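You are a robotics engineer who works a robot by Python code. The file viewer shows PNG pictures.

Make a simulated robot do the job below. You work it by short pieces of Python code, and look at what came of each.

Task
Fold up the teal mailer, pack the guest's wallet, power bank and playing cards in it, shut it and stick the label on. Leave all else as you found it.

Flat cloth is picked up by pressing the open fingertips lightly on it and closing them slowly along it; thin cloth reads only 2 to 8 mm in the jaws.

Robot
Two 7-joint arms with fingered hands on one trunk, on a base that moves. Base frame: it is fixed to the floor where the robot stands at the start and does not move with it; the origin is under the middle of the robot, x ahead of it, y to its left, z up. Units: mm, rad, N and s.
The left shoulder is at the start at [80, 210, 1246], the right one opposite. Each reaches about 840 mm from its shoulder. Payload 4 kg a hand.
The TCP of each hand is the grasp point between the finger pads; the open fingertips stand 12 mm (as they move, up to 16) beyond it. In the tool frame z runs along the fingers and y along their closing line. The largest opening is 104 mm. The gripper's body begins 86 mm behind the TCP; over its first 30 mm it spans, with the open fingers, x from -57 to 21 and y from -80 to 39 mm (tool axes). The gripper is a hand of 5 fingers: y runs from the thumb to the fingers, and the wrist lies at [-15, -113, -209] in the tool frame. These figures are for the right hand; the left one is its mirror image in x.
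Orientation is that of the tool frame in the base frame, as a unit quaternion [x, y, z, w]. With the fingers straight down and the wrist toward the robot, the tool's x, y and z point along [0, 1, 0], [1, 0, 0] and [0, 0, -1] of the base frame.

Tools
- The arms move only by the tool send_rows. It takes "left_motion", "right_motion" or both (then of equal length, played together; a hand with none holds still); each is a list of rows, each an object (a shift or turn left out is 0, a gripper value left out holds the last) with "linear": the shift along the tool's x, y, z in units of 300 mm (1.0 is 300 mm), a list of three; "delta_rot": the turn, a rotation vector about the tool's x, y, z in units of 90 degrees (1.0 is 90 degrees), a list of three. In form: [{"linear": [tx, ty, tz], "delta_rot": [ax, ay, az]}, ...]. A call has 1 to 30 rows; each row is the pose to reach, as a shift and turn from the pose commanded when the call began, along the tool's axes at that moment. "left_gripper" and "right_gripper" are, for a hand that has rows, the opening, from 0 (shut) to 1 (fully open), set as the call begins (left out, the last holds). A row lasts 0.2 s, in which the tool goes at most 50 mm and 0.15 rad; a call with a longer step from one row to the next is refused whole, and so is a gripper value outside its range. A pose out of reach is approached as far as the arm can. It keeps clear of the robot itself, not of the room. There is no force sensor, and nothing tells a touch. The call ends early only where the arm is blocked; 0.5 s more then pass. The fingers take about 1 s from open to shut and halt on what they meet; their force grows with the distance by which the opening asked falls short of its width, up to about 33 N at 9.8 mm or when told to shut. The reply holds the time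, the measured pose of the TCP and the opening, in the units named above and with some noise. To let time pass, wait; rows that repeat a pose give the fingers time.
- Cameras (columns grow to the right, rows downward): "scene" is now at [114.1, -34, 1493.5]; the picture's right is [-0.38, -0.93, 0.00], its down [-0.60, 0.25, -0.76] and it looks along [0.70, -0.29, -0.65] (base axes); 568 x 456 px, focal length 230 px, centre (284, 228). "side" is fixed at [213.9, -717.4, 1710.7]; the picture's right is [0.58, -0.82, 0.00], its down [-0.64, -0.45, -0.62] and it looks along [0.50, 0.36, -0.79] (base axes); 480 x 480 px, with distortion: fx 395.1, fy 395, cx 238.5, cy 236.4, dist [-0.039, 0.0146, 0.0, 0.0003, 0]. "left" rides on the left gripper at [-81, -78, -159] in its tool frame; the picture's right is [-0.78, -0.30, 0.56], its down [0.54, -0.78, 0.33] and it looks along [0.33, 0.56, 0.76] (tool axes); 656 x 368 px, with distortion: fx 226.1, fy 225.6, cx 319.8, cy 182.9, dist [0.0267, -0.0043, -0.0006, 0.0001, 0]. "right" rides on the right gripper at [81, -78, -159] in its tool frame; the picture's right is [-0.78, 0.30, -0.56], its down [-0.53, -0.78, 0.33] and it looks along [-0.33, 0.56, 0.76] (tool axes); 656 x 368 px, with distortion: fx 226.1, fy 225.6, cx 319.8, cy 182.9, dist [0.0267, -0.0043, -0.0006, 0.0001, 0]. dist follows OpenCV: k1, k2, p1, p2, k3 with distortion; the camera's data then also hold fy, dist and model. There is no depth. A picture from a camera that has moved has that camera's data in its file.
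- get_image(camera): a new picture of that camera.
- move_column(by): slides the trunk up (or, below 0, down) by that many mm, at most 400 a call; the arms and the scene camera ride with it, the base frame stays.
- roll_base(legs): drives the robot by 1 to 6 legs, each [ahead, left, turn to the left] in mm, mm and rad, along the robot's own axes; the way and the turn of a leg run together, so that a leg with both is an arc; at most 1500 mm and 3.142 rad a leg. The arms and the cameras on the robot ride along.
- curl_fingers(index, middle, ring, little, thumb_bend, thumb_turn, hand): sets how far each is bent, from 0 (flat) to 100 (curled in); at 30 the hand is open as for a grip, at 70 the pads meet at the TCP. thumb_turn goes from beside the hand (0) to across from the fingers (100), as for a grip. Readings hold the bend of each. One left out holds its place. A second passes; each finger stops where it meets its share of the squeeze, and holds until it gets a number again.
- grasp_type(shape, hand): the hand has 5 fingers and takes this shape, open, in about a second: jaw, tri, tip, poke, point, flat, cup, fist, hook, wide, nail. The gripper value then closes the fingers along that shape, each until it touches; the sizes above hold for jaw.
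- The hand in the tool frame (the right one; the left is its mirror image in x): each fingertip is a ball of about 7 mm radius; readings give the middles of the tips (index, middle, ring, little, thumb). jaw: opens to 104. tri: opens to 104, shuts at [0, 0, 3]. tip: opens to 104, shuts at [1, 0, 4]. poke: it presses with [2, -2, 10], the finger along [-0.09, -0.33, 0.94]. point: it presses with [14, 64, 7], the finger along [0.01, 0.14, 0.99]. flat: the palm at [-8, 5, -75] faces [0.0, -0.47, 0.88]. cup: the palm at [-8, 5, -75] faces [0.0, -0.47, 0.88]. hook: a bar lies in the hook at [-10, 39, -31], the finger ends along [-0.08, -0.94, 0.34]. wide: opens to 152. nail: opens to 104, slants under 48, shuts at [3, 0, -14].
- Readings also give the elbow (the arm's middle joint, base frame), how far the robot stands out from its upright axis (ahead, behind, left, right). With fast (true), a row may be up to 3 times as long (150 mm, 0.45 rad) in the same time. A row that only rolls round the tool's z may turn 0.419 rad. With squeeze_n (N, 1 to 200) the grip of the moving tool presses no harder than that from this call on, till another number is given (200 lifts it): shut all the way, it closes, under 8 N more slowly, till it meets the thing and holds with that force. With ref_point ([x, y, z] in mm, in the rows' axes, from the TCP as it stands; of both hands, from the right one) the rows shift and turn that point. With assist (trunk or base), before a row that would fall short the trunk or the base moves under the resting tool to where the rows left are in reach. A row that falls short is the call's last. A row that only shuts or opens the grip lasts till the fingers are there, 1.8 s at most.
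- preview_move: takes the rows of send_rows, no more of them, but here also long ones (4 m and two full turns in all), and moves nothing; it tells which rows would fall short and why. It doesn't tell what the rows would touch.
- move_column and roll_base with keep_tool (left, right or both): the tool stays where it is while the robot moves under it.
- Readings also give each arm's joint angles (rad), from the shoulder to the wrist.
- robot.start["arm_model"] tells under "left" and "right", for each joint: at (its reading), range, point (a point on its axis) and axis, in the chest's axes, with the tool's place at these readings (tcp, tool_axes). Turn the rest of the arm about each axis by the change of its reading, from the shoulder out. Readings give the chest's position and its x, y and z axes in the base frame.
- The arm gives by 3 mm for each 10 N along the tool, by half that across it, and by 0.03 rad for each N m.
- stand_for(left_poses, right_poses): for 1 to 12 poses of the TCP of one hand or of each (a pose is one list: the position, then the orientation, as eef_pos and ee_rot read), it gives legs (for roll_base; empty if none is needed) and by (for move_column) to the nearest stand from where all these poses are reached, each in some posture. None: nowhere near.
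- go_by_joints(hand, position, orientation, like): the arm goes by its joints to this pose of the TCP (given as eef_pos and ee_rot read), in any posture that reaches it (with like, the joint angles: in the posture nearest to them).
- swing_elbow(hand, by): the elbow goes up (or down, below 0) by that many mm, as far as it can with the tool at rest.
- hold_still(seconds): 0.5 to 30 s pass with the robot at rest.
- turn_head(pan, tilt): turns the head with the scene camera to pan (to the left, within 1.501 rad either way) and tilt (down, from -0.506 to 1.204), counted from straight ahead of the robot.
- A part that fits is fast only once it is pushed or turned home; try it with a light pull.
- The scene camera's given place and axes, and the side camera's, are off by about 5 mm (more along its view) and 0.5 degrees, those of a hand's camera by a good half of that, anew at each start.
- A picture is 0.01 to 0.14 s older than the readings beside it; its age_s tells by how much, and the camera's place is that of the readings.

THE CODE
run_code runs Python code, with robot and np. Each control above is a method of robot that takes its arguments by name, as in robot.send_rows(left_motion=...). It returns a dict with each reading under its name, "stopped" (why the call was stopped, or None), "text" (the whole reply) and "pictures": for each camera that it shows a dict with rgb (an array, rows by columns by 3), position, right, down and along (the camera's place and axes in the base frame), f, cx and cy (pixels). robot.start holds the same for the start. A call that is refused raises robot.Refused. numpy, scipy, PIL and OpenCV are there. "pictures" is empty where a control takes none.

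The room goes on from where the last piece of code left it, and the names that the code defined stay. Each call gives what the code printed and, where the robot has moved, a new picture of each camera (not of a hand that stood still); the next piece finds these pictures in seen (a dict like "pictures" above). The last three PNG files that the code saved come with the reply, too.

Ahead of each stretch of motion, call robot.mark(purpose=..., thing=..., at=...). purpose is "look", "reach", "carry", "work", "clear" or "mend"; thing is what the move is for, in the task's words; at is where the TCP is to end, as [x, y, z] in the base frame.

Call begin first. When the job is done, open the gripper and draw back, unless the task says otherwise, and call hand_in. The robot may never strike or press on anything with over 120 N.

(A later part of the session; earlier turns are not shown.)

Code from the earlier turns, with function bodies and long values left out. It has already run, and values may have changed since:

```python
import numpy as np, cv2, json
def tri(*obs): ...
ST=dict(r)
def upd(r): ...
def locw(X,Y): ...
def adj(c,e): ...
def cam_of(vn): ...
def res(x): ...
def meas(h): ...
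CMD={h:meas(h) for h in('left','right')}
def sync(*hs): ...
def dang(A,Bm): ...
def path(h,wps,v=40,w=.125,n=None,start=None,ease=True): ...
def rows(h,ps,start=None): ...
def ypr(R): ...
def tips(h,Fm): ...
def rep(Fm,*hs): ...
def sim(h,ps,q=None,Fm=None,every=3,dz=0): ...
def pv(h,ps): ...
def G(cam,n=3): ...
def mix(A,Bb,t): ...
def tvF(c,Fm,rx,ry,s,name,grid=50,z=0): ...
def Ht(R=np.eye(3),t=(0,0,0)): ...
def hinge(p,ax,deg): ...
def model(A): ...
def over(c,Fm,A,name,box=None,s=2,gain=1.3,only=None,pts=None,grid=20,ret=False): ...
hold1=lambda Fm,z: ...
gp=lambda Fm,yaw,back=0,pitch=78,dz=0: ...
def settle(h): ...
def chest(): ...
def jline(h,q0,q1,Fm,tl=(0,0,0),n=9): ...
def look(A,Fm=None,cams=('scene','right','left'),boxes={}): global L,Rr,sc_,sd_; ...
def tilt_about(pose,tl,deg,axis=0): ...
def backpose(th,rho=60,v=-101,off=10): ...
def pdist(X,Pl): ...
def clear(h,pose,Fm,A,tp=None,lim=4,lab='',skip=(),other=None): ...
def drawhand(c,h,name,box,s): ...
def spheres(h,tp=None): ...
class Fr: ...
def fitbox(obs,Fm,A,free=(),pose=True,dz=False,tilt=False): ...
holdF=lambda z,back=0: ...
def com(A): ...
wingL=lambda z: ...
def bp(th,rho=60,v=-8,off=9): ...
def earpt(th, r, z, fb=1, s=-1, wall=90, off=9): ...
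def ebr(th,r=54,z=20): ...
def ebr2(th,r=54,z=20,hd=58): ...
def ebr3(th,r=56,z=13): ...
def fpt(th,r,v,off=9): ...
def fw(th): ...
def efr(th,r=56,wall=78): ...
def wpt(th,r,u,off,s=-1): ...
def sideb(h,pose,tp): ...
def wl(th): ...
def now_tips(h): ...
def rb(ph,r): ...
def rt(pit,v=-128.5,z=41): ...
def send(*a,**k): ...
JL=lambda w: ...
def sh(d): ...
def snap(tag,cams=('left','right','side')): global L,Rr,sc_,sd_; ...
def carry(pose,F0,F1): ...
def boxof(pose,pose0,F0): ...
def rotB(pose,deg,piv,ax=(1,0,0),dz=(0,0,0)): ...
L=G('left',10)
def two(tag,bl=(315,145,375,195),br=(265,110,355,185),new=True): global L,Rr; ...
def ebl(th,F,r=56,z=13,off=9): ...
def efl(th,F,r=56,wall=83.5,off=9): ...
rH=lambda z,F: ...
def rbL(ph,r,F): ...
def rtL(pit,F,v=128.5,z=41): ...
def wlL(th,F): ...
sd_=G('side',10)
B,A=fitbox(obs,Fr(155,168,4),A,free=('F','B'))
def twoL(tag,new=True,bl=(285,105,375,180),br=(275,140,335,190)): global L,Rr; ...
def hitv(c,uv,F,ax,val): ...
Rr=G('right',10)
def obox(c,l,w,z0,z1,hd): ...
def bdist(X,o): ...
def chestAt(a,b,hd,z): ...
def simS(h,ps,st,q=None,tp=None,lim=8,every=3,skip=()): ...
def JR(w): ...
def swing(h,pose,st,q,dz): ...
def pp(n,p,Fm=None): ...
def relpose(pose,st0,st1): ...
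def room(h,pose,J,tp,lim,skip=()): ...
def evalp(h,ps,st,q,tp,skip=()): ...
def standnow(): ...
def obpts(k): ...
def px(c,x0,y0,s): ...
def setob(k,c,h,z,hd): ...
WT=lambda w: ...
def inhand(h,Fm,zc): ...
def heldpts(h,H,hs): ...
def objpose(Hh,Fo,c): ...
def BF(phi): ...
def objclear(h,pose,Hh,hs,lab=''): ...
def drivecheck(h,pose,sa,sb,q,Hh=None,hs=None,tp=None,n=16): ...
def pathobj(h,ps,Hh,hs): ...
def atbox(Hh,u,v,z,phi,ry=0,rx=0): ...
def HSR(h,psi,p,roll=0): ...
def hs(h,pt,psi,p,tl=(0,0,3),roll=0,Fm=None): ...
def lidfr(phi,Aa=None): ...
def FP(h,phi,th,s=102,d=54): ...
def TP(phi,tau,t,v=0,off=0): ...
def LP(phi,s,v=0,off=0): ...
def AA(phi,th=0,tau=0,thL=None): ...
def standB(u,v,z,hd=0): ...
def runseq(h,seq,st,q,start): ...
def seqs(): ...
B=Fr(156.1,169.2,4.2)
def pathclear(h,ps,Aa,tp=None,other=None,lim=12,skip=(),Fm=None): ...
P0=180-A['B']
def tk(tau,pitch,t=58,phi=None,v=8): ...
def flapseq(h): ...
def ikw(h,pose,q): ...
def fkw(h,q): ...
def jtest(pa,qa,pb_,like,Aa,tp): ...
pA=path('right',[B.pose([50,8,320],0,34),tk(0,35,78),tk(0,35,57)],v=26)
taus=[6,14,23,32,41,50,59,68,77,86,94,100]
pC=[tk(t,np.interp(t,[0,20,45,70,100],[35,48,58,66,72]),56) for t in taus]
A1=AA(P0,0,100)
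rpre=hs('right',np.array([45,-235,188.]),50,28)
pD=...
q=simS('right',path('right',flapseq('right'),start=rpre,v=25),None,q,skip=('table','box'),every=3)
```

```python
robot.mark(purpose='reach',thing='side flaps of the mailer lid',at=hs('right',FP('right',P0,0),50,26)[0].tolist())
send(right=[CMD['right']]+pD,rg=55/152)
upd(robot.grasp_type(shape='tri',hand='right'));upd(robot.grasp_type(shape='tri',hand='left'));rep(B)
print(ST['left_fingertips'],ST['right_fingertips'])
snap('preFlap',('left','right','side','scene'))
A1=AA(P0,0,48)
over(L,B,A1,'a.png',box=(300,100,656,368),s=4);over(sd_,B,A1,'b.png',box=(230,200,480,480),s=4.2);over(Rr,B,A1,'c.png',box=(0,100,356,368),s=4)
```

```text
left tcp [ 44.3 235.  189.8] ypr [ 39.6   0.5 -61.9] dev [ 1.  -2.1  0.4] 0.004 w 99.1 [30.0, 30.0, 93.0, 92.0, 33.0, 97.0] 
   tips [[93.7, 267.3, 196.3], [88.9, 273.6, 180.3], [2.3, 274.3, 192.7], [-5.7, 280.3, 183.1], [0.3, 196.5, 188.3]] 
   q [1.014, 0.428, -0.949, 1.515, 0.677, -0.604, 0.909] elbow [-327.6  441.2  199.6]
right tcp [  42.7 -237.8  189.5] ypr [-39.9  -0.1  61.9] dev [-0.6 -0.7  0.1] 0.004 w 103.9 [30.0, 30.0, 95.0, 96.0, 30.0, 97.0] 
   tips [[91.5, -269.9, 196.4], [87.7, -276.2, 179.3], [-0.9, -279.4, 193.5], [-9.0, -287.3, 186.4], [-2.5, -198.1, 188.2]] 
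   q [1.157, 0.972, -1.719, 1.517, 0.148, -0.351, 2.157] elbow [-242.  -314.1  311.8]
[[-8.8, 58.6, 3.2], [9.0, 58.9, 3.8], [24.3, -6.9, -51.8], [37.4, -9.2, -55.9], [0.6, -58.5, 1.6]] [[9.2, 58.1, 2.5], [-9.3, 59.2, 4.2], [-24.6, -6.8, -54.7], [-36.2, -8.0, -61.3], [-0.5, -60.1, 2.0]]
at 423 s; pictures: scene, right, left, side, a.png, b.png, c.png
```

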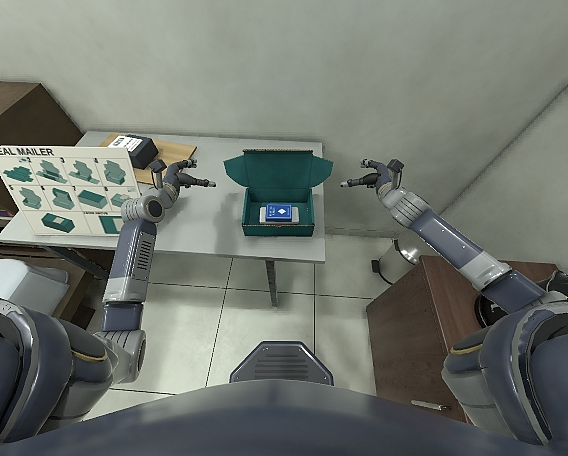

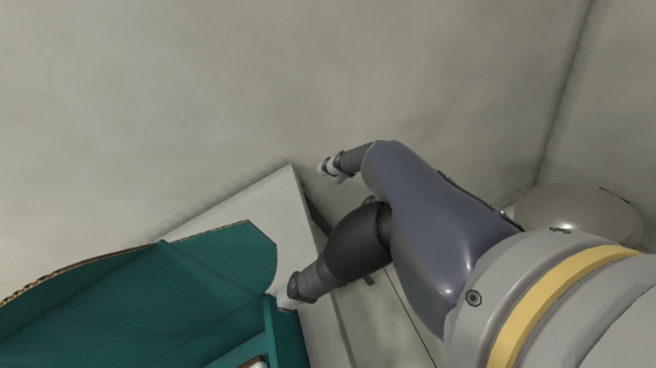

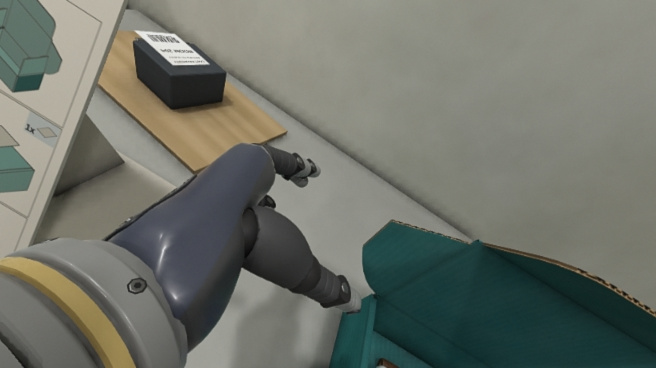

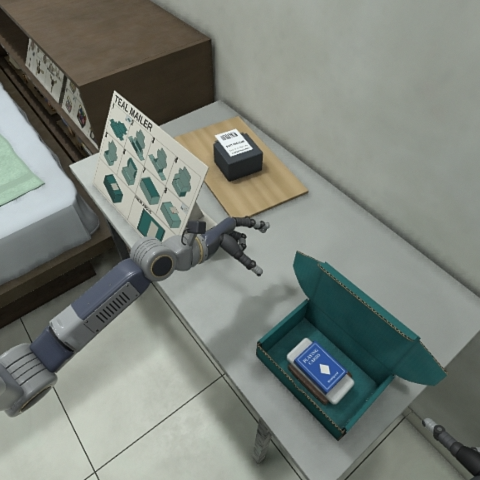

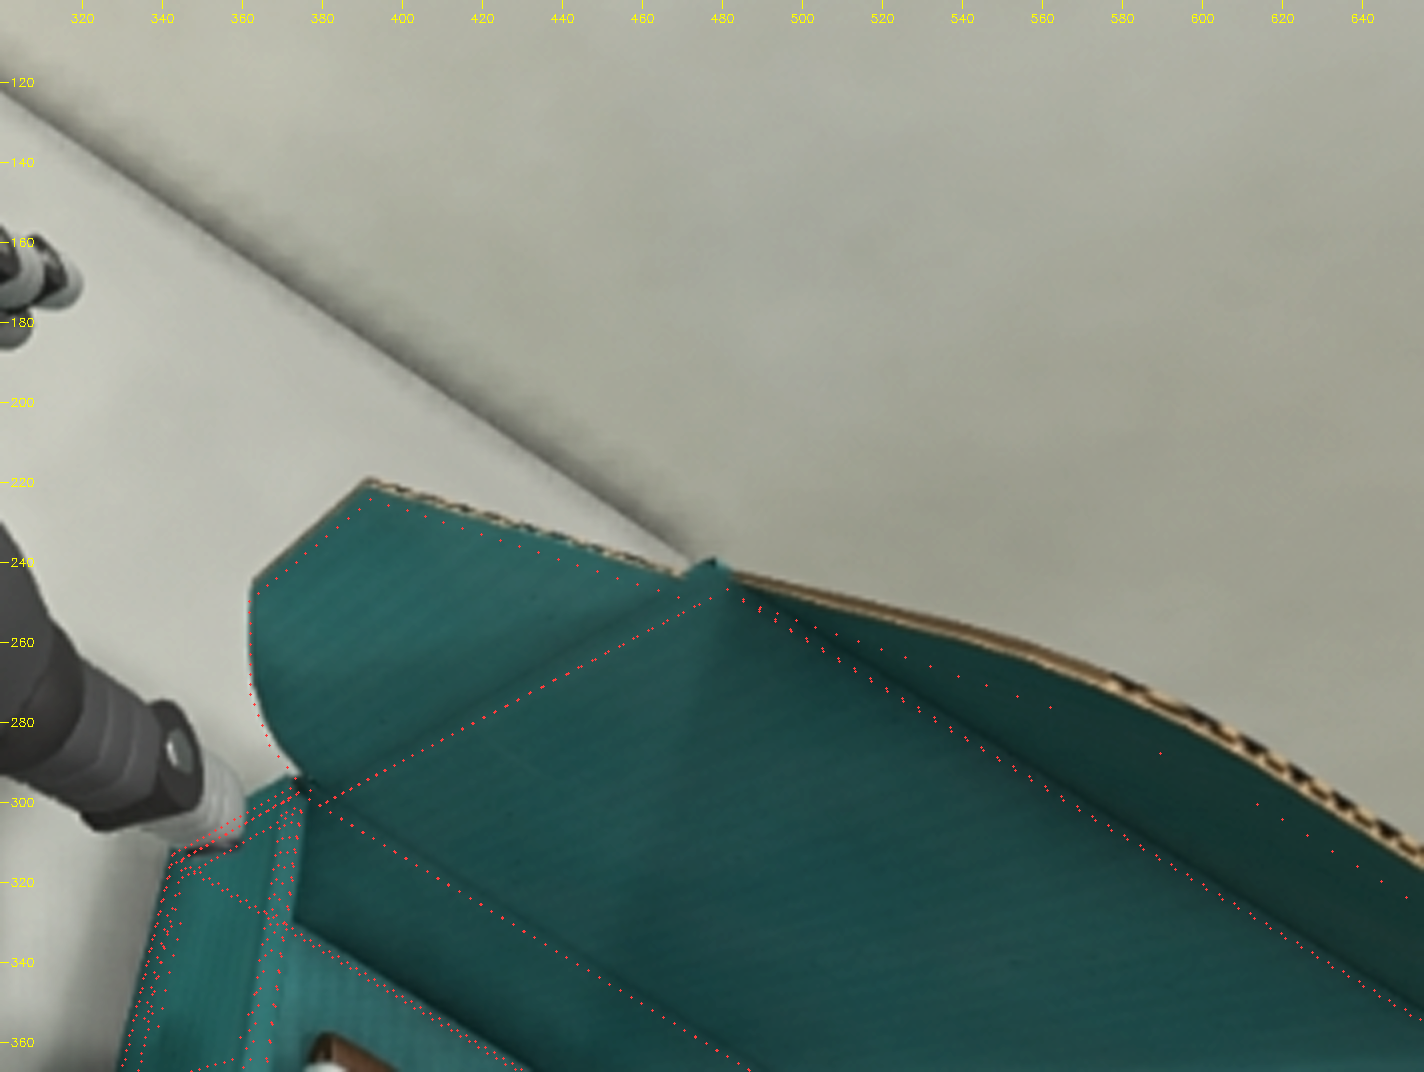

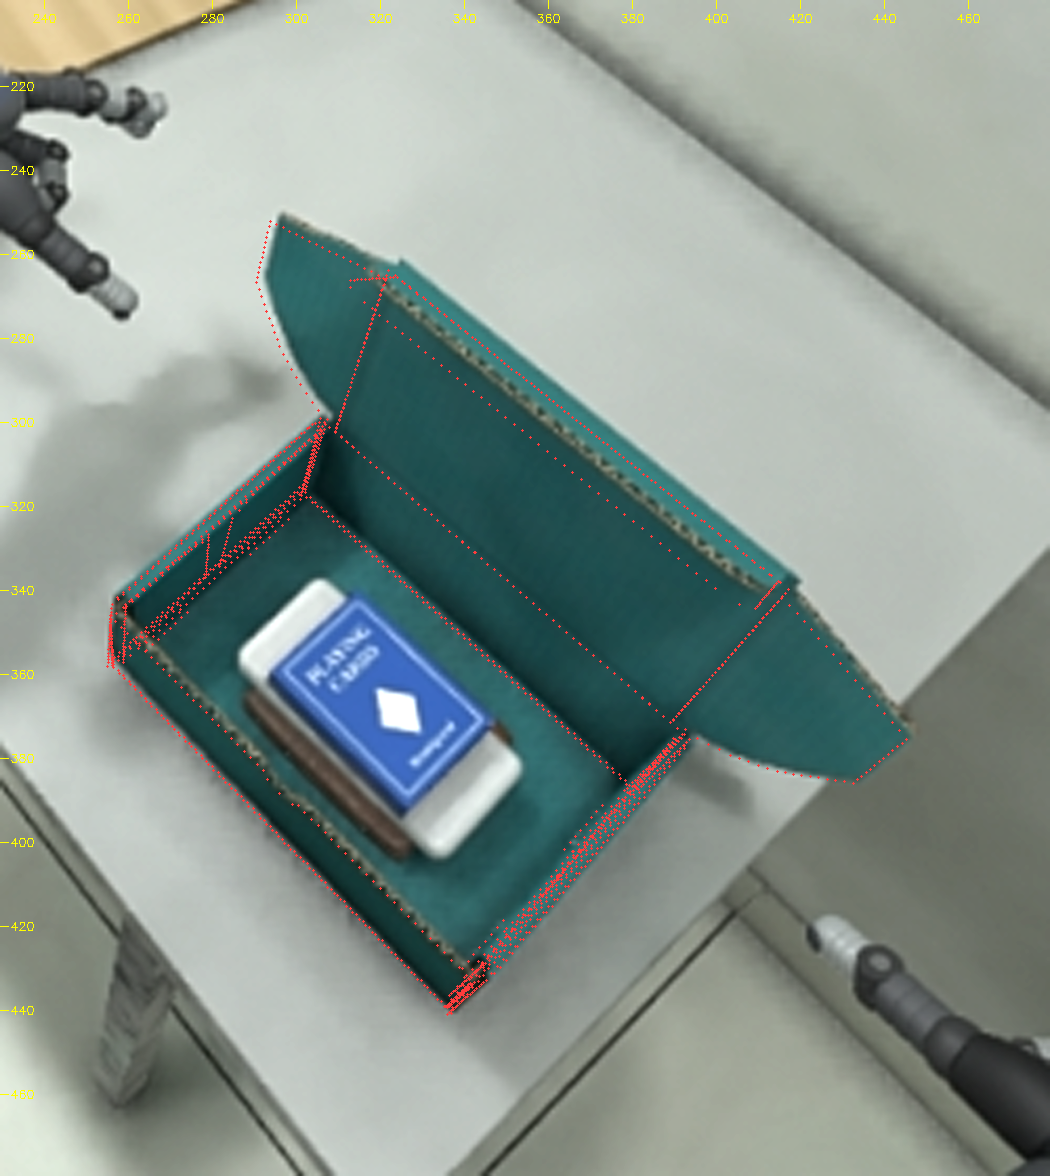

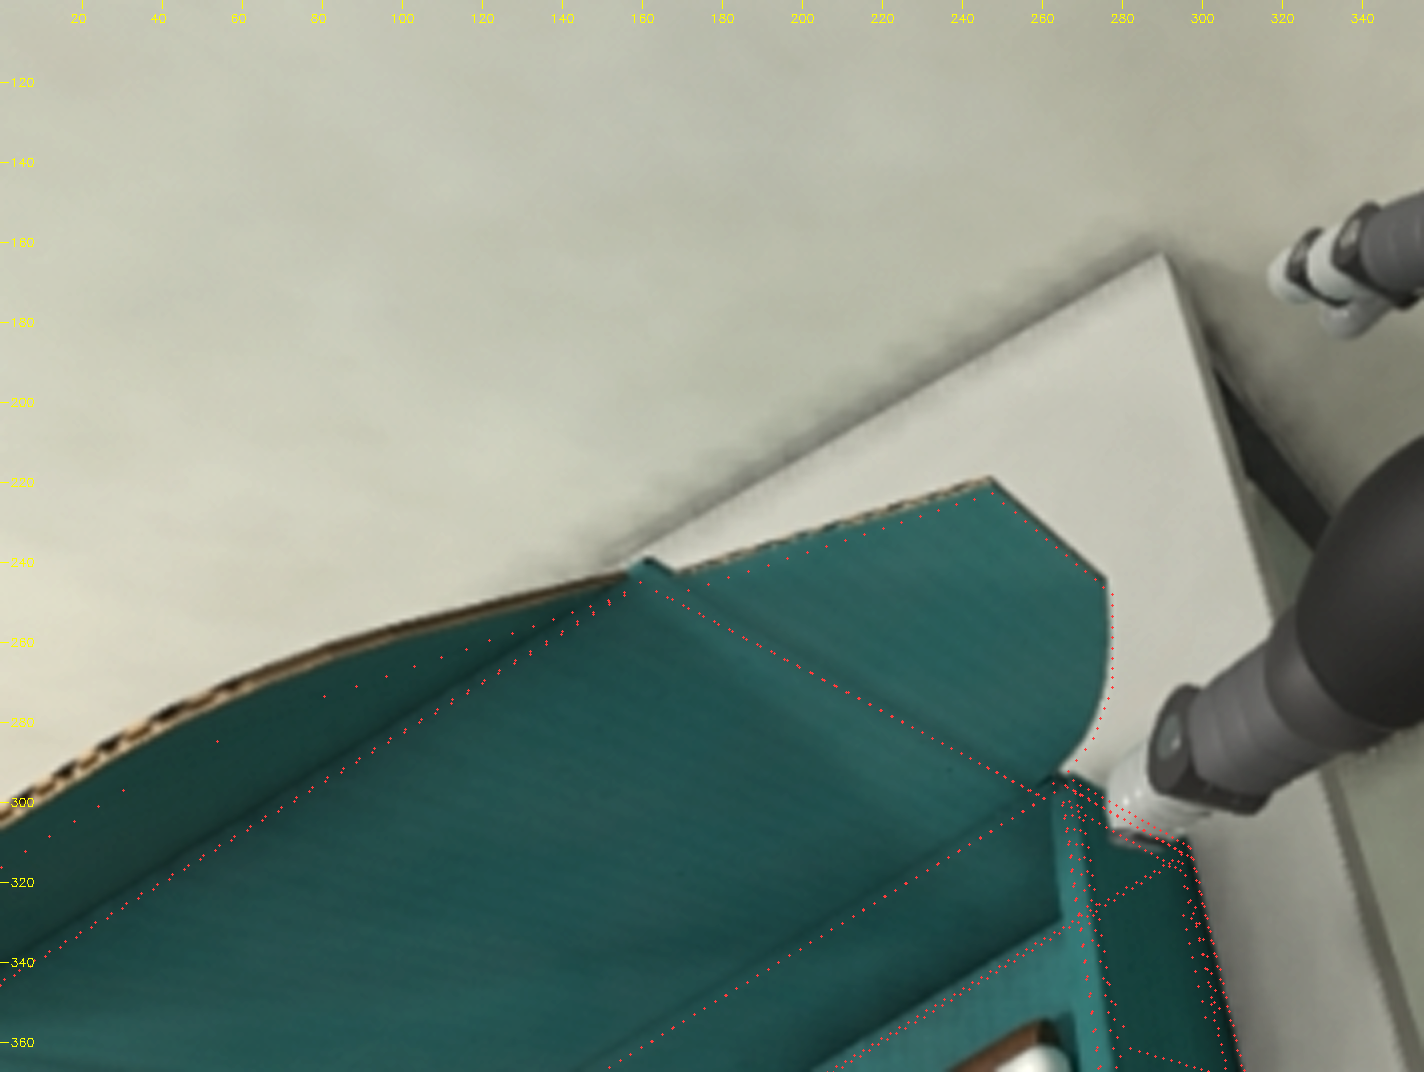

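```python
l_=px(L,300,100,4);r_=px(Rr,0,100,4);s_=px(sd_,230,200,4.2)
def ob(p,n,i): return (p[0],p[1:],n,i)
obs=[ob(l_(370,478),'fL',5),ob(l_(252,582),'fL',4),ob(l_(715,560),'lid',2),ob(r_(991,477),'fR',5),ob(r_(1107,580),'fR',4),ob(r_(645,559),'lid',1),ob(s_(281,212),'fL',5),ob(s_(913,728),'fR',5),ob(s_(858,781),'fR',4),ob(s_(452,1009),'base',0),ob(s_(402,261),'lid',2),ob(s_(799,580),'lid',1),ob(s_(112,663),'base',3)]
B2,A2=fitbox(obs,B,AA(P0,0,45),free=('lid','fL','fR'))
for n,p1,p2 in(('fL5',l_(370,478),s_(281,212)),('fR5',r_(991,477),s_(913,728)),('fR4',r_(1107,580),s_(858,781)),('lidL',l_(715,560),s_(402,261)),('lidR',r_(645,559),s_(799,580))):
    X,e=tri(p1,p2);print(n,B2.l(X).round(1),e)
print(model(A2)['fL'][[4,5]],model(A2)['lid'][2])
over(sd_,B2,A2,'b.png',box=(230,200,480,480),s=4.2);over(L,B2,A2,'a.png',box=(300,100,656,368),s=4)
```

```text
Fr(157.9,169.9,4.0,z-0.0,rx-0.0,ry0.0) {'lid': -2.3, 'fL': -0.9, 'fR': -0.3} res [0.4, -0.5, 0.1, 0.4, 0.5, 0.3, -0.3, -0.2, 0.6, 0.8, 0.6, -0.1, -0.1, 0.1, 0.2, 0.0, 0.0, -1.3, -0.0, 0.1, -0.7, -0.1, -0.2, -0.6, -0.3, -1.1]
fL5 [ 87.2 176.  196.7] [0.4, 0.4]
fR5 [  86.6 -175.8  196.5] [0.1, 0.1]
fR4 [  79.3 -177.3  148.4] [1.0, 1.0]
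lidL [ 89.4 106.3 227.3] [0.0, 0.0]
lidR [  86.7 -107.9  229.3] [0.0, 0.0]
[[ 83.3 176.  144.3]
 [ 87.  176.  197.2]] [ 88.  107.  228.2]
at 423 s; pictures: b.png, a.png
```

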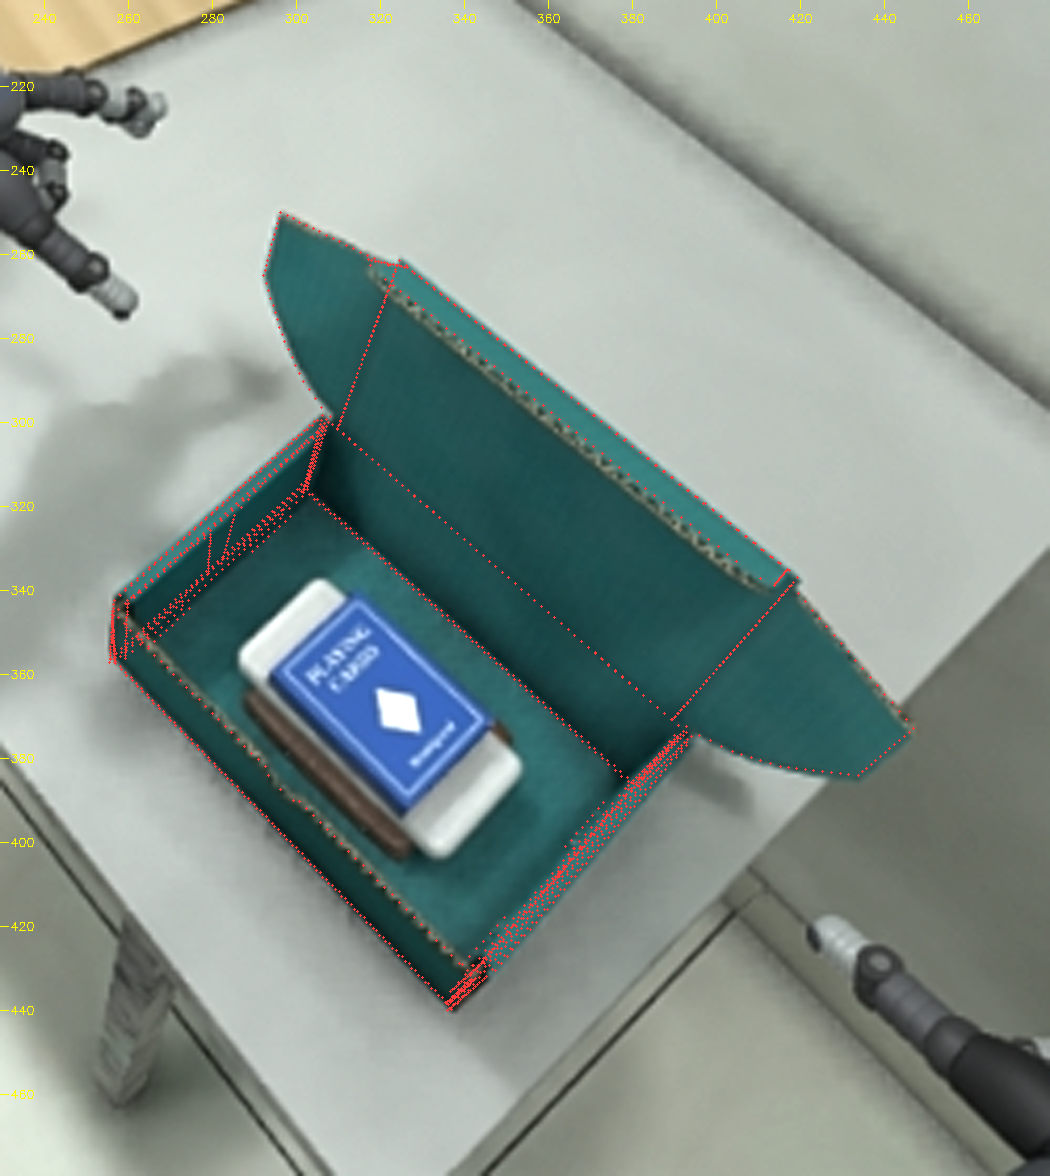

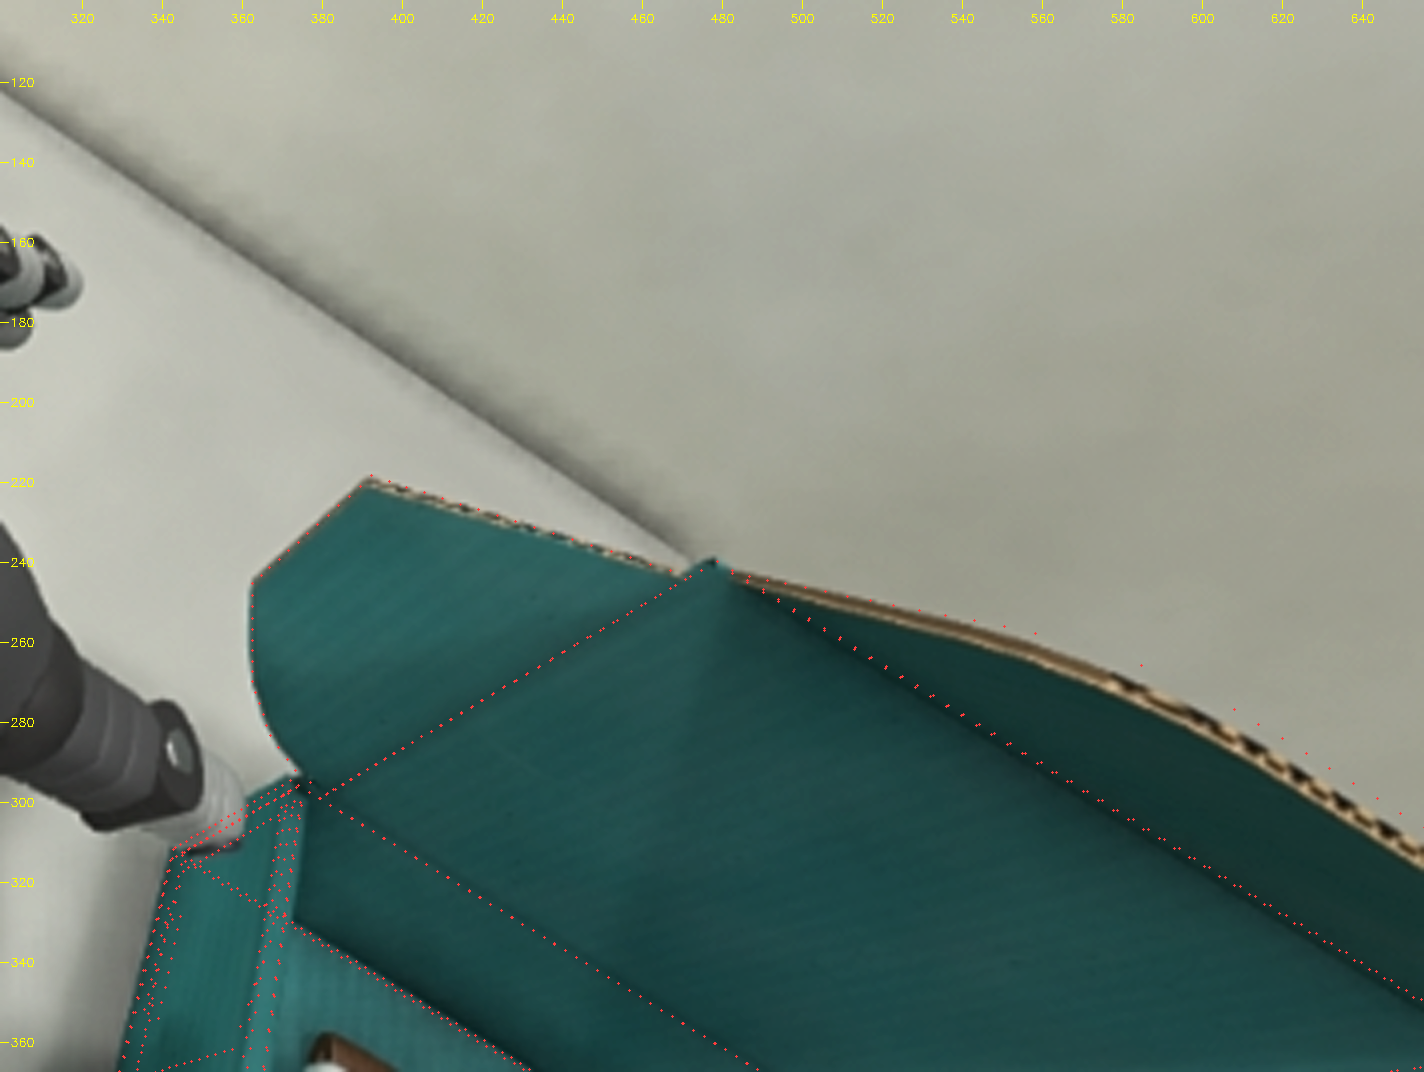

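```python
B=B2;A=dict(A2,fL=0,fR=0,tuck=46);P0=180-A['B']-A['lid'];print(P0)
def TRI(h,w):
    t=np.array([[9,w/2+7,3],[-9,w/2+7,4],[-24.6,-7,-54],[-36.5,-8,-60],[0,-w/2-8,2.]]);return t*[-1 if h=='left' else 1,1,1]
SS,DD=103,57
psi=lambda th:np.interp(th,[0,20,40,60,100],[52,40,30,26,25])
def fp(h,phi,th,p=26,d=DD): return hs(h,FP(h,phi,th,SS,d),psi(th),p)
AP={h:path(h,[fp(h,P0,0,d=92),fp(h,P0,0)],v=22) for h in('left','right')}
ths=[6,14,23,32,41,50,60,70,80,89,98]
phs=np.interp(ths,[0,98],[P0,88])
FO={h:[fp(h,f,t) for f,t in zip(phs,ths)] for h in('left','right')}
ph2=[84,78,72,66,60,54,48,43]
LO={h:[fp(h,f,np.interp(f,[43,60,88],[95,97,98]),np.interp(f,[43,88],[28,26])) for f in ph2] for h in('left','right')}
for h,oh in(('left','right'),('right','left')):
    print(h,len(AP[h]),pathclear(h,AP[h],A,TRI(h,40),lim=6))
    print(pathclear(h,FO[h],[AA(f,t,46) for f,t in zip(phs,ths)],TRI(h,1),(FO[oh],TRI(oh,1)),lim=8))
    print(pathclear(h,LO[h],[AA(f,95,46) for f in ph2],TRI(h,1),(LO[oh],TRI(oh,1)),lim=10))
    simS(h,AP[h]+FO[h]+LO[h],None,skip=('table','box'),every=4)
```

```text
93.92505887028858
left 6 {}
{'idxD:fL': (-4, 10), 'midD:fL': (-3, 0), 'thD:fL': (-6, 10)}
{'idxD:fL': (-6, 0), 'midD:fL': (-2, 0), 'thD:fL': (-5, 6)}
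0 e0 [0.97, 0.47, -0.94, 1.46, 0.69, -0.57, 0.93] el [-314.  450.  204.] wr [-21. 465. 271.] {}
4 e0 [0.73, 0.52, -0.88, 1.34, 0.56, -0.47, 1.11] el [-279.  444.  210.] wr [ 17. 419. 261.] {}
8 e0 [0.48, 0.3, -0.62, 1.52, -0.15, -0.58, 1.63] el [-308.  382.  185.] wr [-19. 351. 262.] {}
12 e0 [0.24, 0.21, -0.57, 1.61, -0.69, -0.82, 2.14] el [-324.  358.  180.] wr [-47. 276. 262.] {}
16 e0 [0.14, 0.22, -0.61, 1.59, -0.8, -0.93, 2.28] el [-319.  356.  180.] wr [-55. 235. 259.] {}
20 e0 [0.16, 0.08, -0.62, 1.63, -0.9, -0.87, 2.32] el [-360.  347.  176.] wr [-87. 233. 233.] {}
24 e0 [0.18, -0.01, -0.61, 1.57, -1.03, -0.78, 2.43] el [-387.  341.  177.] wr [-107.  233.  194.] {}
right 6 {}
{'idxD:fR': (-4, 10), 'midD:fR': (-3, 0), 'thD:fR': (-6, 10)}
{'idxD:fR': (-6, 0), 'midD:fR': (-2, 0), 'thD:fR': (-5, 6)}
0 e0 [1.1, 0.97, -1.69, 1.46, 0.15, -0.33, 2.16] el [-228. -308.  309.] wr [  24. -149.  272.] {}
4 e0 [0.88, 0.89, -1.55, 1.34, 0.07, -0.35, 2.19] el [-193. -268.  288.] wr [ 53. -97. 261.] {}
8 e0 [0.83, 0.61, -1.38, 1.51, -0.31, -0.69, 2.28] el [-230. -215.  228.] wr [  8. -35. 263.] {}
12 e0 [0.64, 0.46, -1.3, 1.58, -0.61, -1.03, 2.46] el [-240. -171.  206.] wr [-30.  36. 262.] {}
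16 e0 [0.49, 0.47, -1.28, 1.56, -0.66, -1.15, 2.55] el [-227. -156.  207.] wr [-44.  76. 260.] {}
20 e0 [0.64, 0.32, -1.39, 1.59, -0.79, -1.1, 2.55] el [-273. -150.  191.] wr [-76.  73. 233.] {}
24 e0 [0.83, 0.18, -1.51, 1.54, -0.94, -0.98, 2.59] el [-314. -135.  182.] wr [-95.  70. 194.] {}
at 423 s; pictures: none, as the robot has not moved
```

```python
send(left=AP['left'],right=AP['right'],lg=42/104,rg=42/104);rep(B)
robot.mark(purpose='work',thing='side flaps of the mailer lid',at=FO['right'][-1][0].tolist())
send(left=[AP['left'][-1]]*3,right=[AP['right'][-1]]*3,lg=0,rg=0,squeeze_n=30);rep(B)
snap('flapPinch',('left','right','side'))
over(L,B,A,'a.png',box=(220,100,576,368),s=4);over(sd_,B,A,'b.png',box=(230,200,480,480),s=4.2);over(Rr,B,A,'c.png',box=(80,100,436,368),s=4)
```

```text
left tcp [ 83.6 166.9 182.5] ypr [ 37.7   0.2 -64. ] dev [-0.6  0.7 -0.5] 0.003 w 42.0 [54.0, 54.0, 95.0, 96.0, 55.0, 100.0] 
   tips [[110.4, 178.1, 188.8], [105.5, 185.1, 172.8], [41.5, 210.6, 183.7], [33.4, 218.7, 177.3], [62.3, 146.7, 181.0]] 
   q [0.724, 0.499, -0.873, 1.365, 0.524, -0.482, 1.129] elbow [-283.1  439.6  205.9]
right tcp [  85.  -166.6  184.5] ypr [-38.   -0.1  63.8] dev [ 0.8 -0.5  1.4] 0.003 w 41.2 [54.0, 54.0, 95.0, 96.0, 55.0, 100.0] 
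   tips [[111.2, -177.8, 190.1], [106.3, -184.2, 174.8], [42.8, -209.7, 186.5], [34.3, -217.6, 178.9], [63.8, -146.6, 183.0]] 
   q [0.871, 0.874, -1.536, 1.363, 0.049, -0.382, 2.185] elbow [-194.1 -265.8  283.2]
left tcp [ 83.4 165.4 182.7] ypr [ 37.3   0.3 -64. ] dev [-0.8 -0.7 -0.3] 0.007 w 2.1 [71.0, 70.0, 100.0, 100.0, 69.0, 100.0] 
   tips [[90.3, 164.0, 188.8], [88.8, 172.1, 173.6], [37.0, 214.8, 188.5], [29.9, 222.4, 179.7], [80.0, 160.1, 181.4]] 
   q [0.724, 0.501, -0.876, 1.363, 0.531, -0.48, 1.124] elbow [-281.1  439.4  206.3]
right tcp [  83.7 -164.3  184.3] ypr [-38.   -0.3  63.9] dev [-0.5  1.9  1.2] 0.006 w 0.9 [71.0, 70.0, 100.0, 100.0, 68.0, 100.0] 
   tips [[91.2, -159.2, 195.3], [88.3, -168.9, 176.0], [36.0, -213.8, 189.5], [31.2, -221.7, 182.7], [79.7, -157.8, 183.9]] 
   q [0.869, 0.878, -1.539, 1.361, 0.054, -0.38, 2.185] elbow [-193.5 -266.7  284.5]
at 428 s; pictures: scene, right, left, side, a.png, b.png, c.png
```

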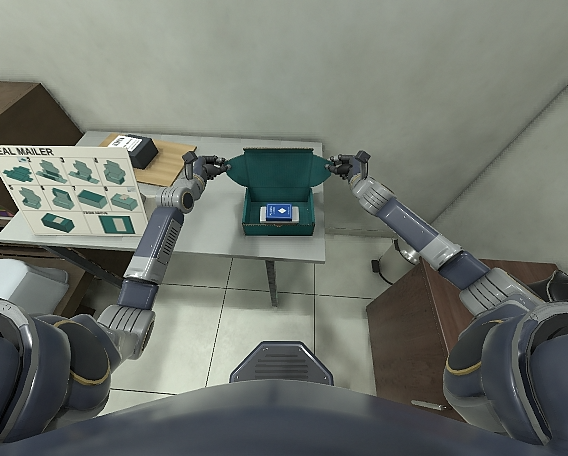

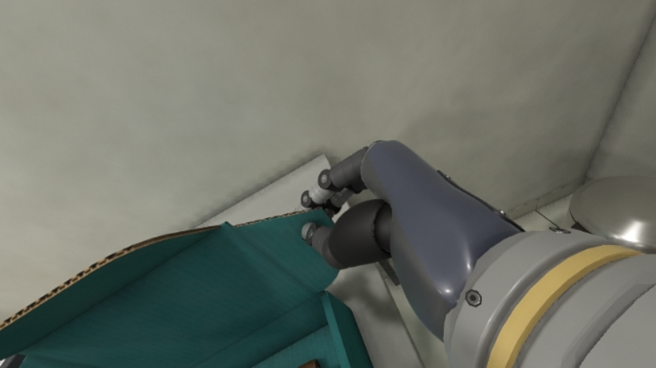

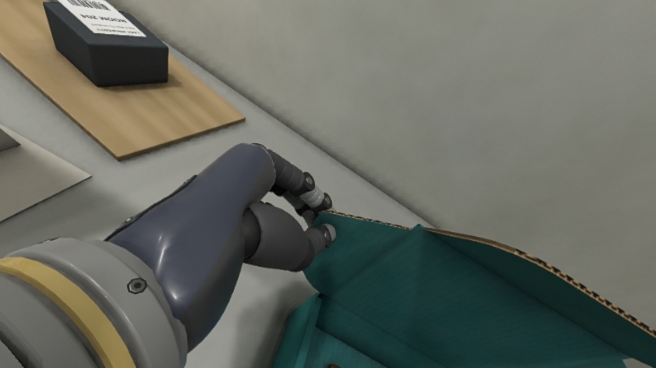

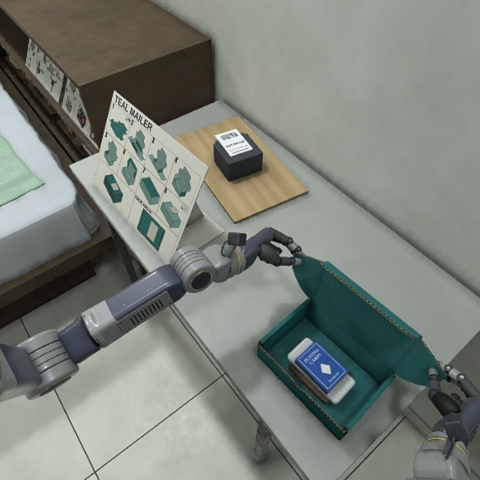

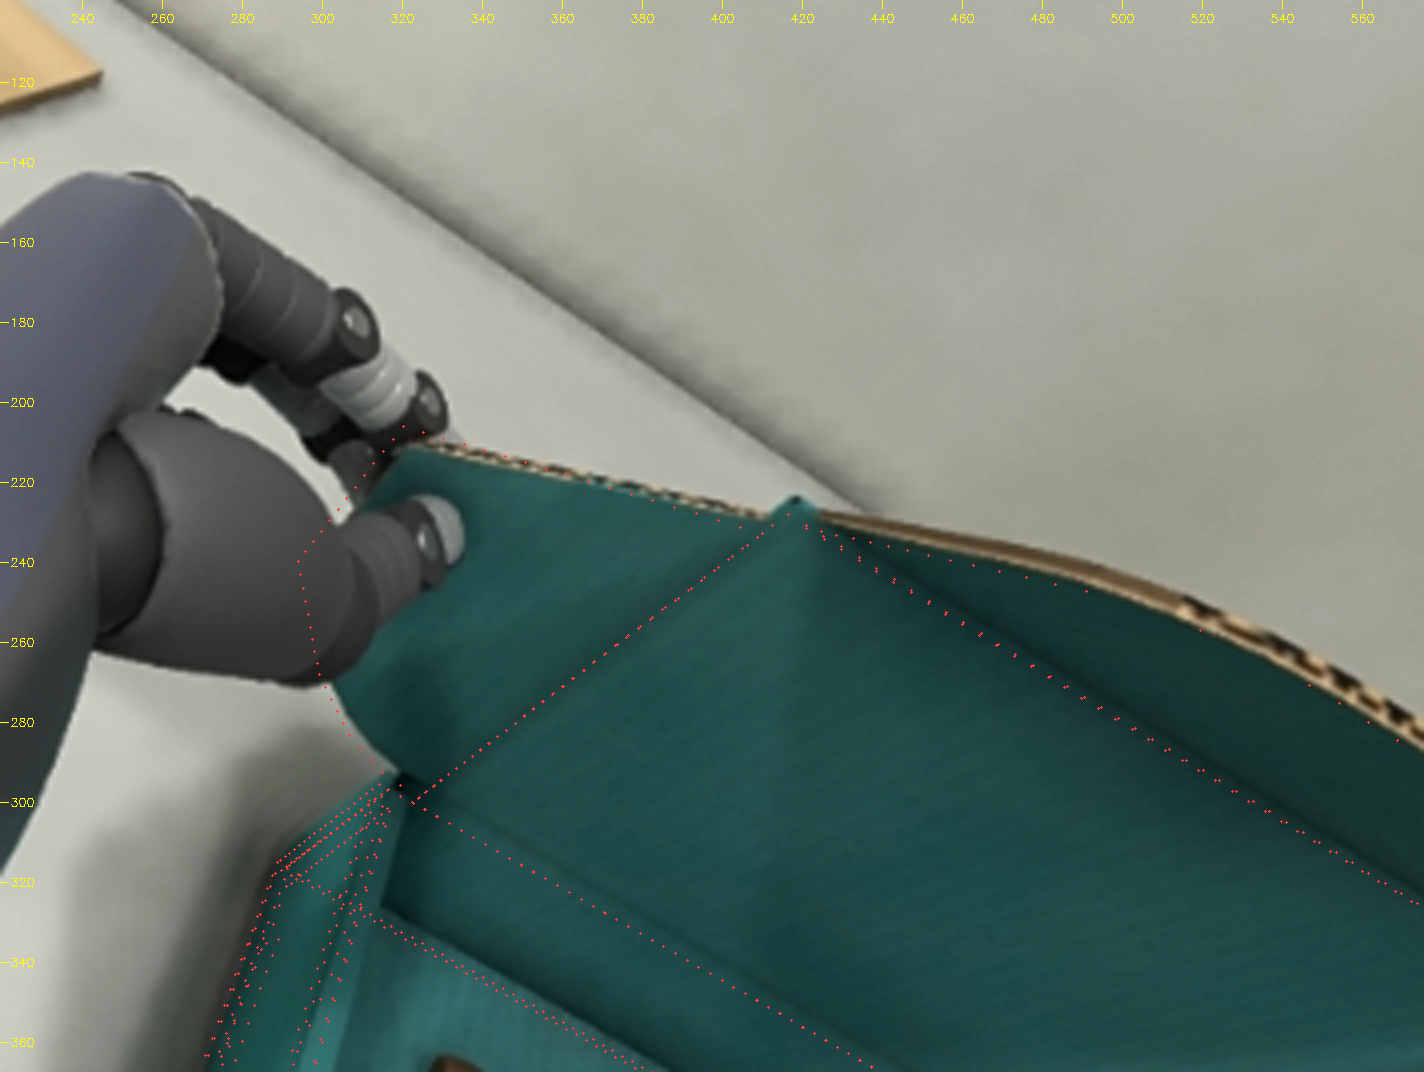

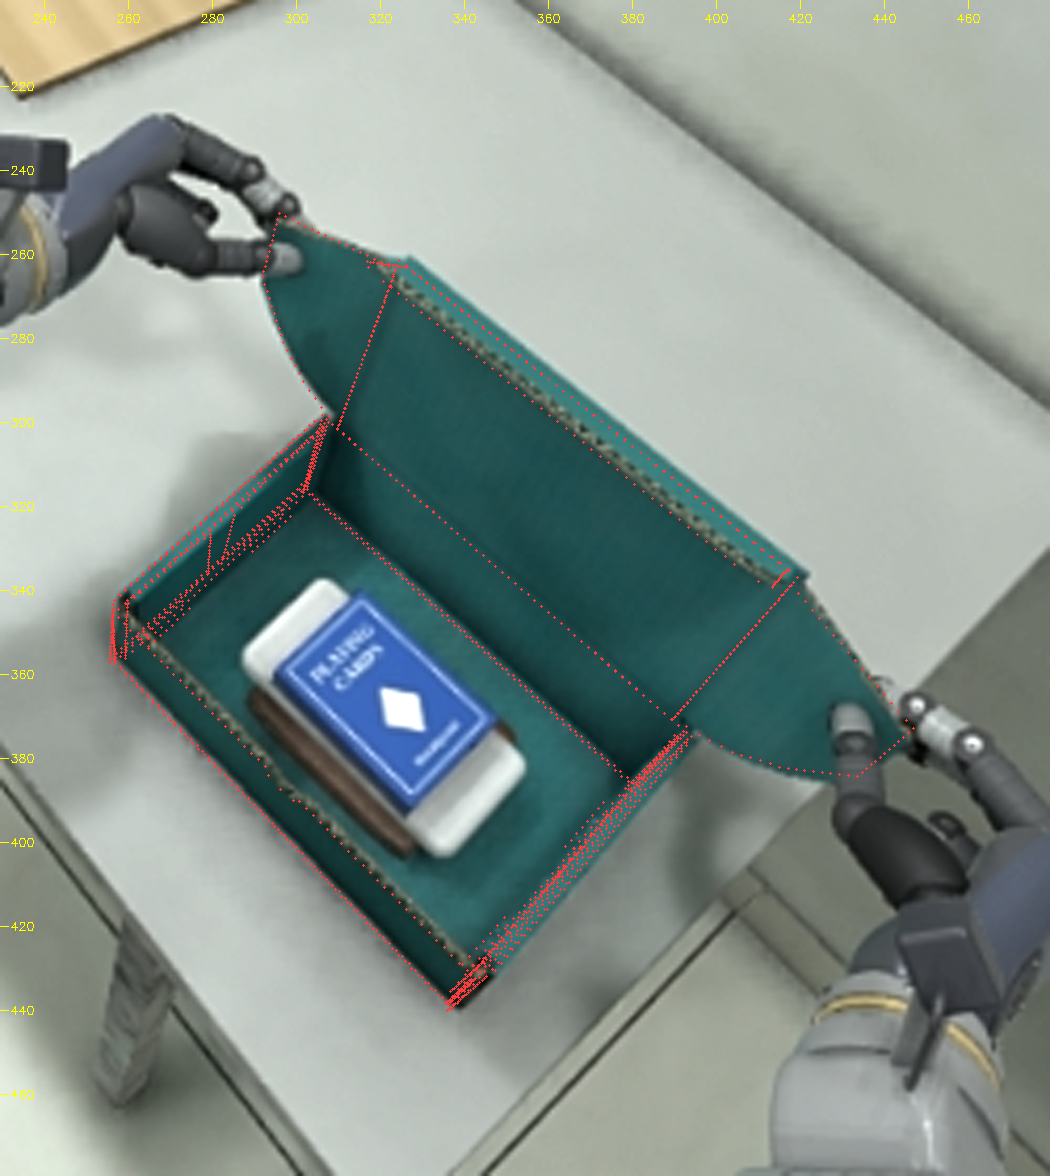

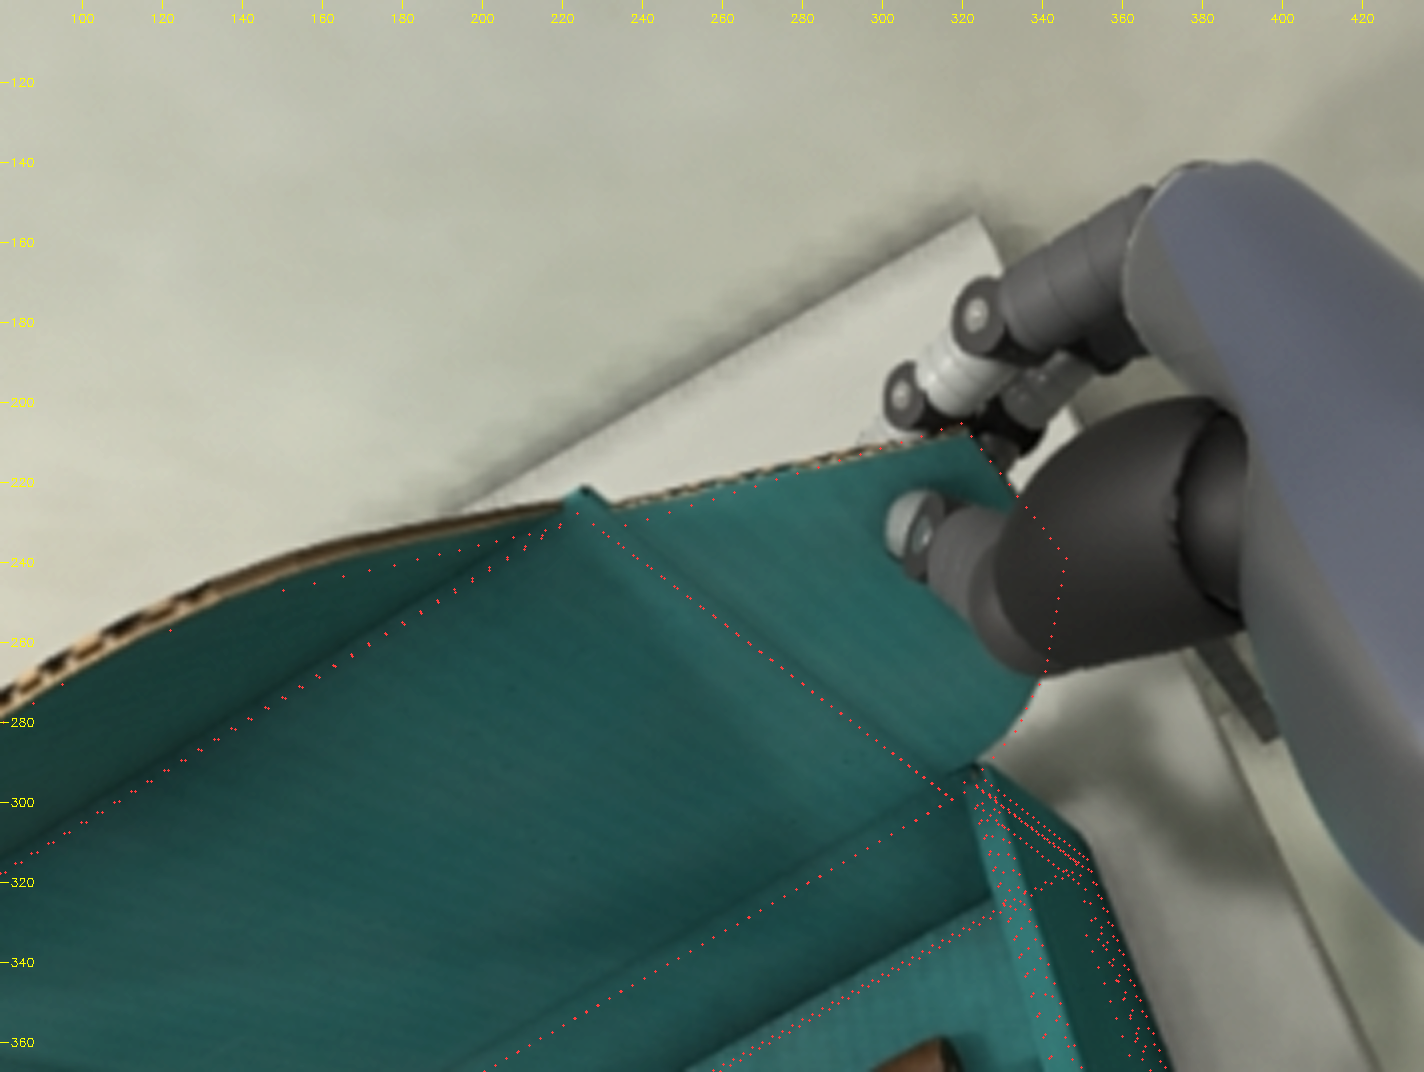

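```python
send(left=FO['left'][:7],right=FO['right'][:7]);rep(B)
snap('flap60',('left','right','side'))
A1=AA(phs[6],60,46)
over(L,B,A1,'a.png',box=(220,100,576,368),s=4);over(sd_,B,A1,'b.png',box=(230,200,480,480),s=4.2);over(Rr,B,A1,'c.png',box=(80,100,436,368),s=4)
```

```text
left tcp [ 27.5 141.3 182.4] ypr [ 64.7  -0.2 -64.4] dev [-0.1  4.6 -1.1] 0.011 w 1.3 [71.0, 70.0, 100.0, 100.0, 70.0, 100.0] 
   tips [[34.2, 143.1, 188.5], [29.4, 147.9, 174.5], [-37.3, 168.1, 187.6], [-46.6, 172.1, 179.8], [26.9, 135.0, 181.2]] 
   q [0.246, 0.194, -0.565, 1.618, -0.703, -0.808, 2.145] elbow [-329.2  355.9  181.8]
right tcp [  29.  -139.   184.2] ypr [-64.3   0.1  64. ] dev [ 1.4 -2.4  0.7] 0.007 w 0.9 [71.0, 71.0, 100.0, 100.0, 69.0, 100.0] 
   tips [[36.1, -140.7, 190.1], [29.8, -145.8, 175.1], [-36.9, -164.8, 190.9], [-45.4, -169.8, 181.8], [27.8, -131.4, 184.4]] 
   q [0.649, 0.473, -1.316, 1.585, -0.611, -1.045, 2.475] elbow [-241.6 -177.9  205.9]
at 430 s; pictures: scene, right, left, side, a.png, b.png, c.png
```

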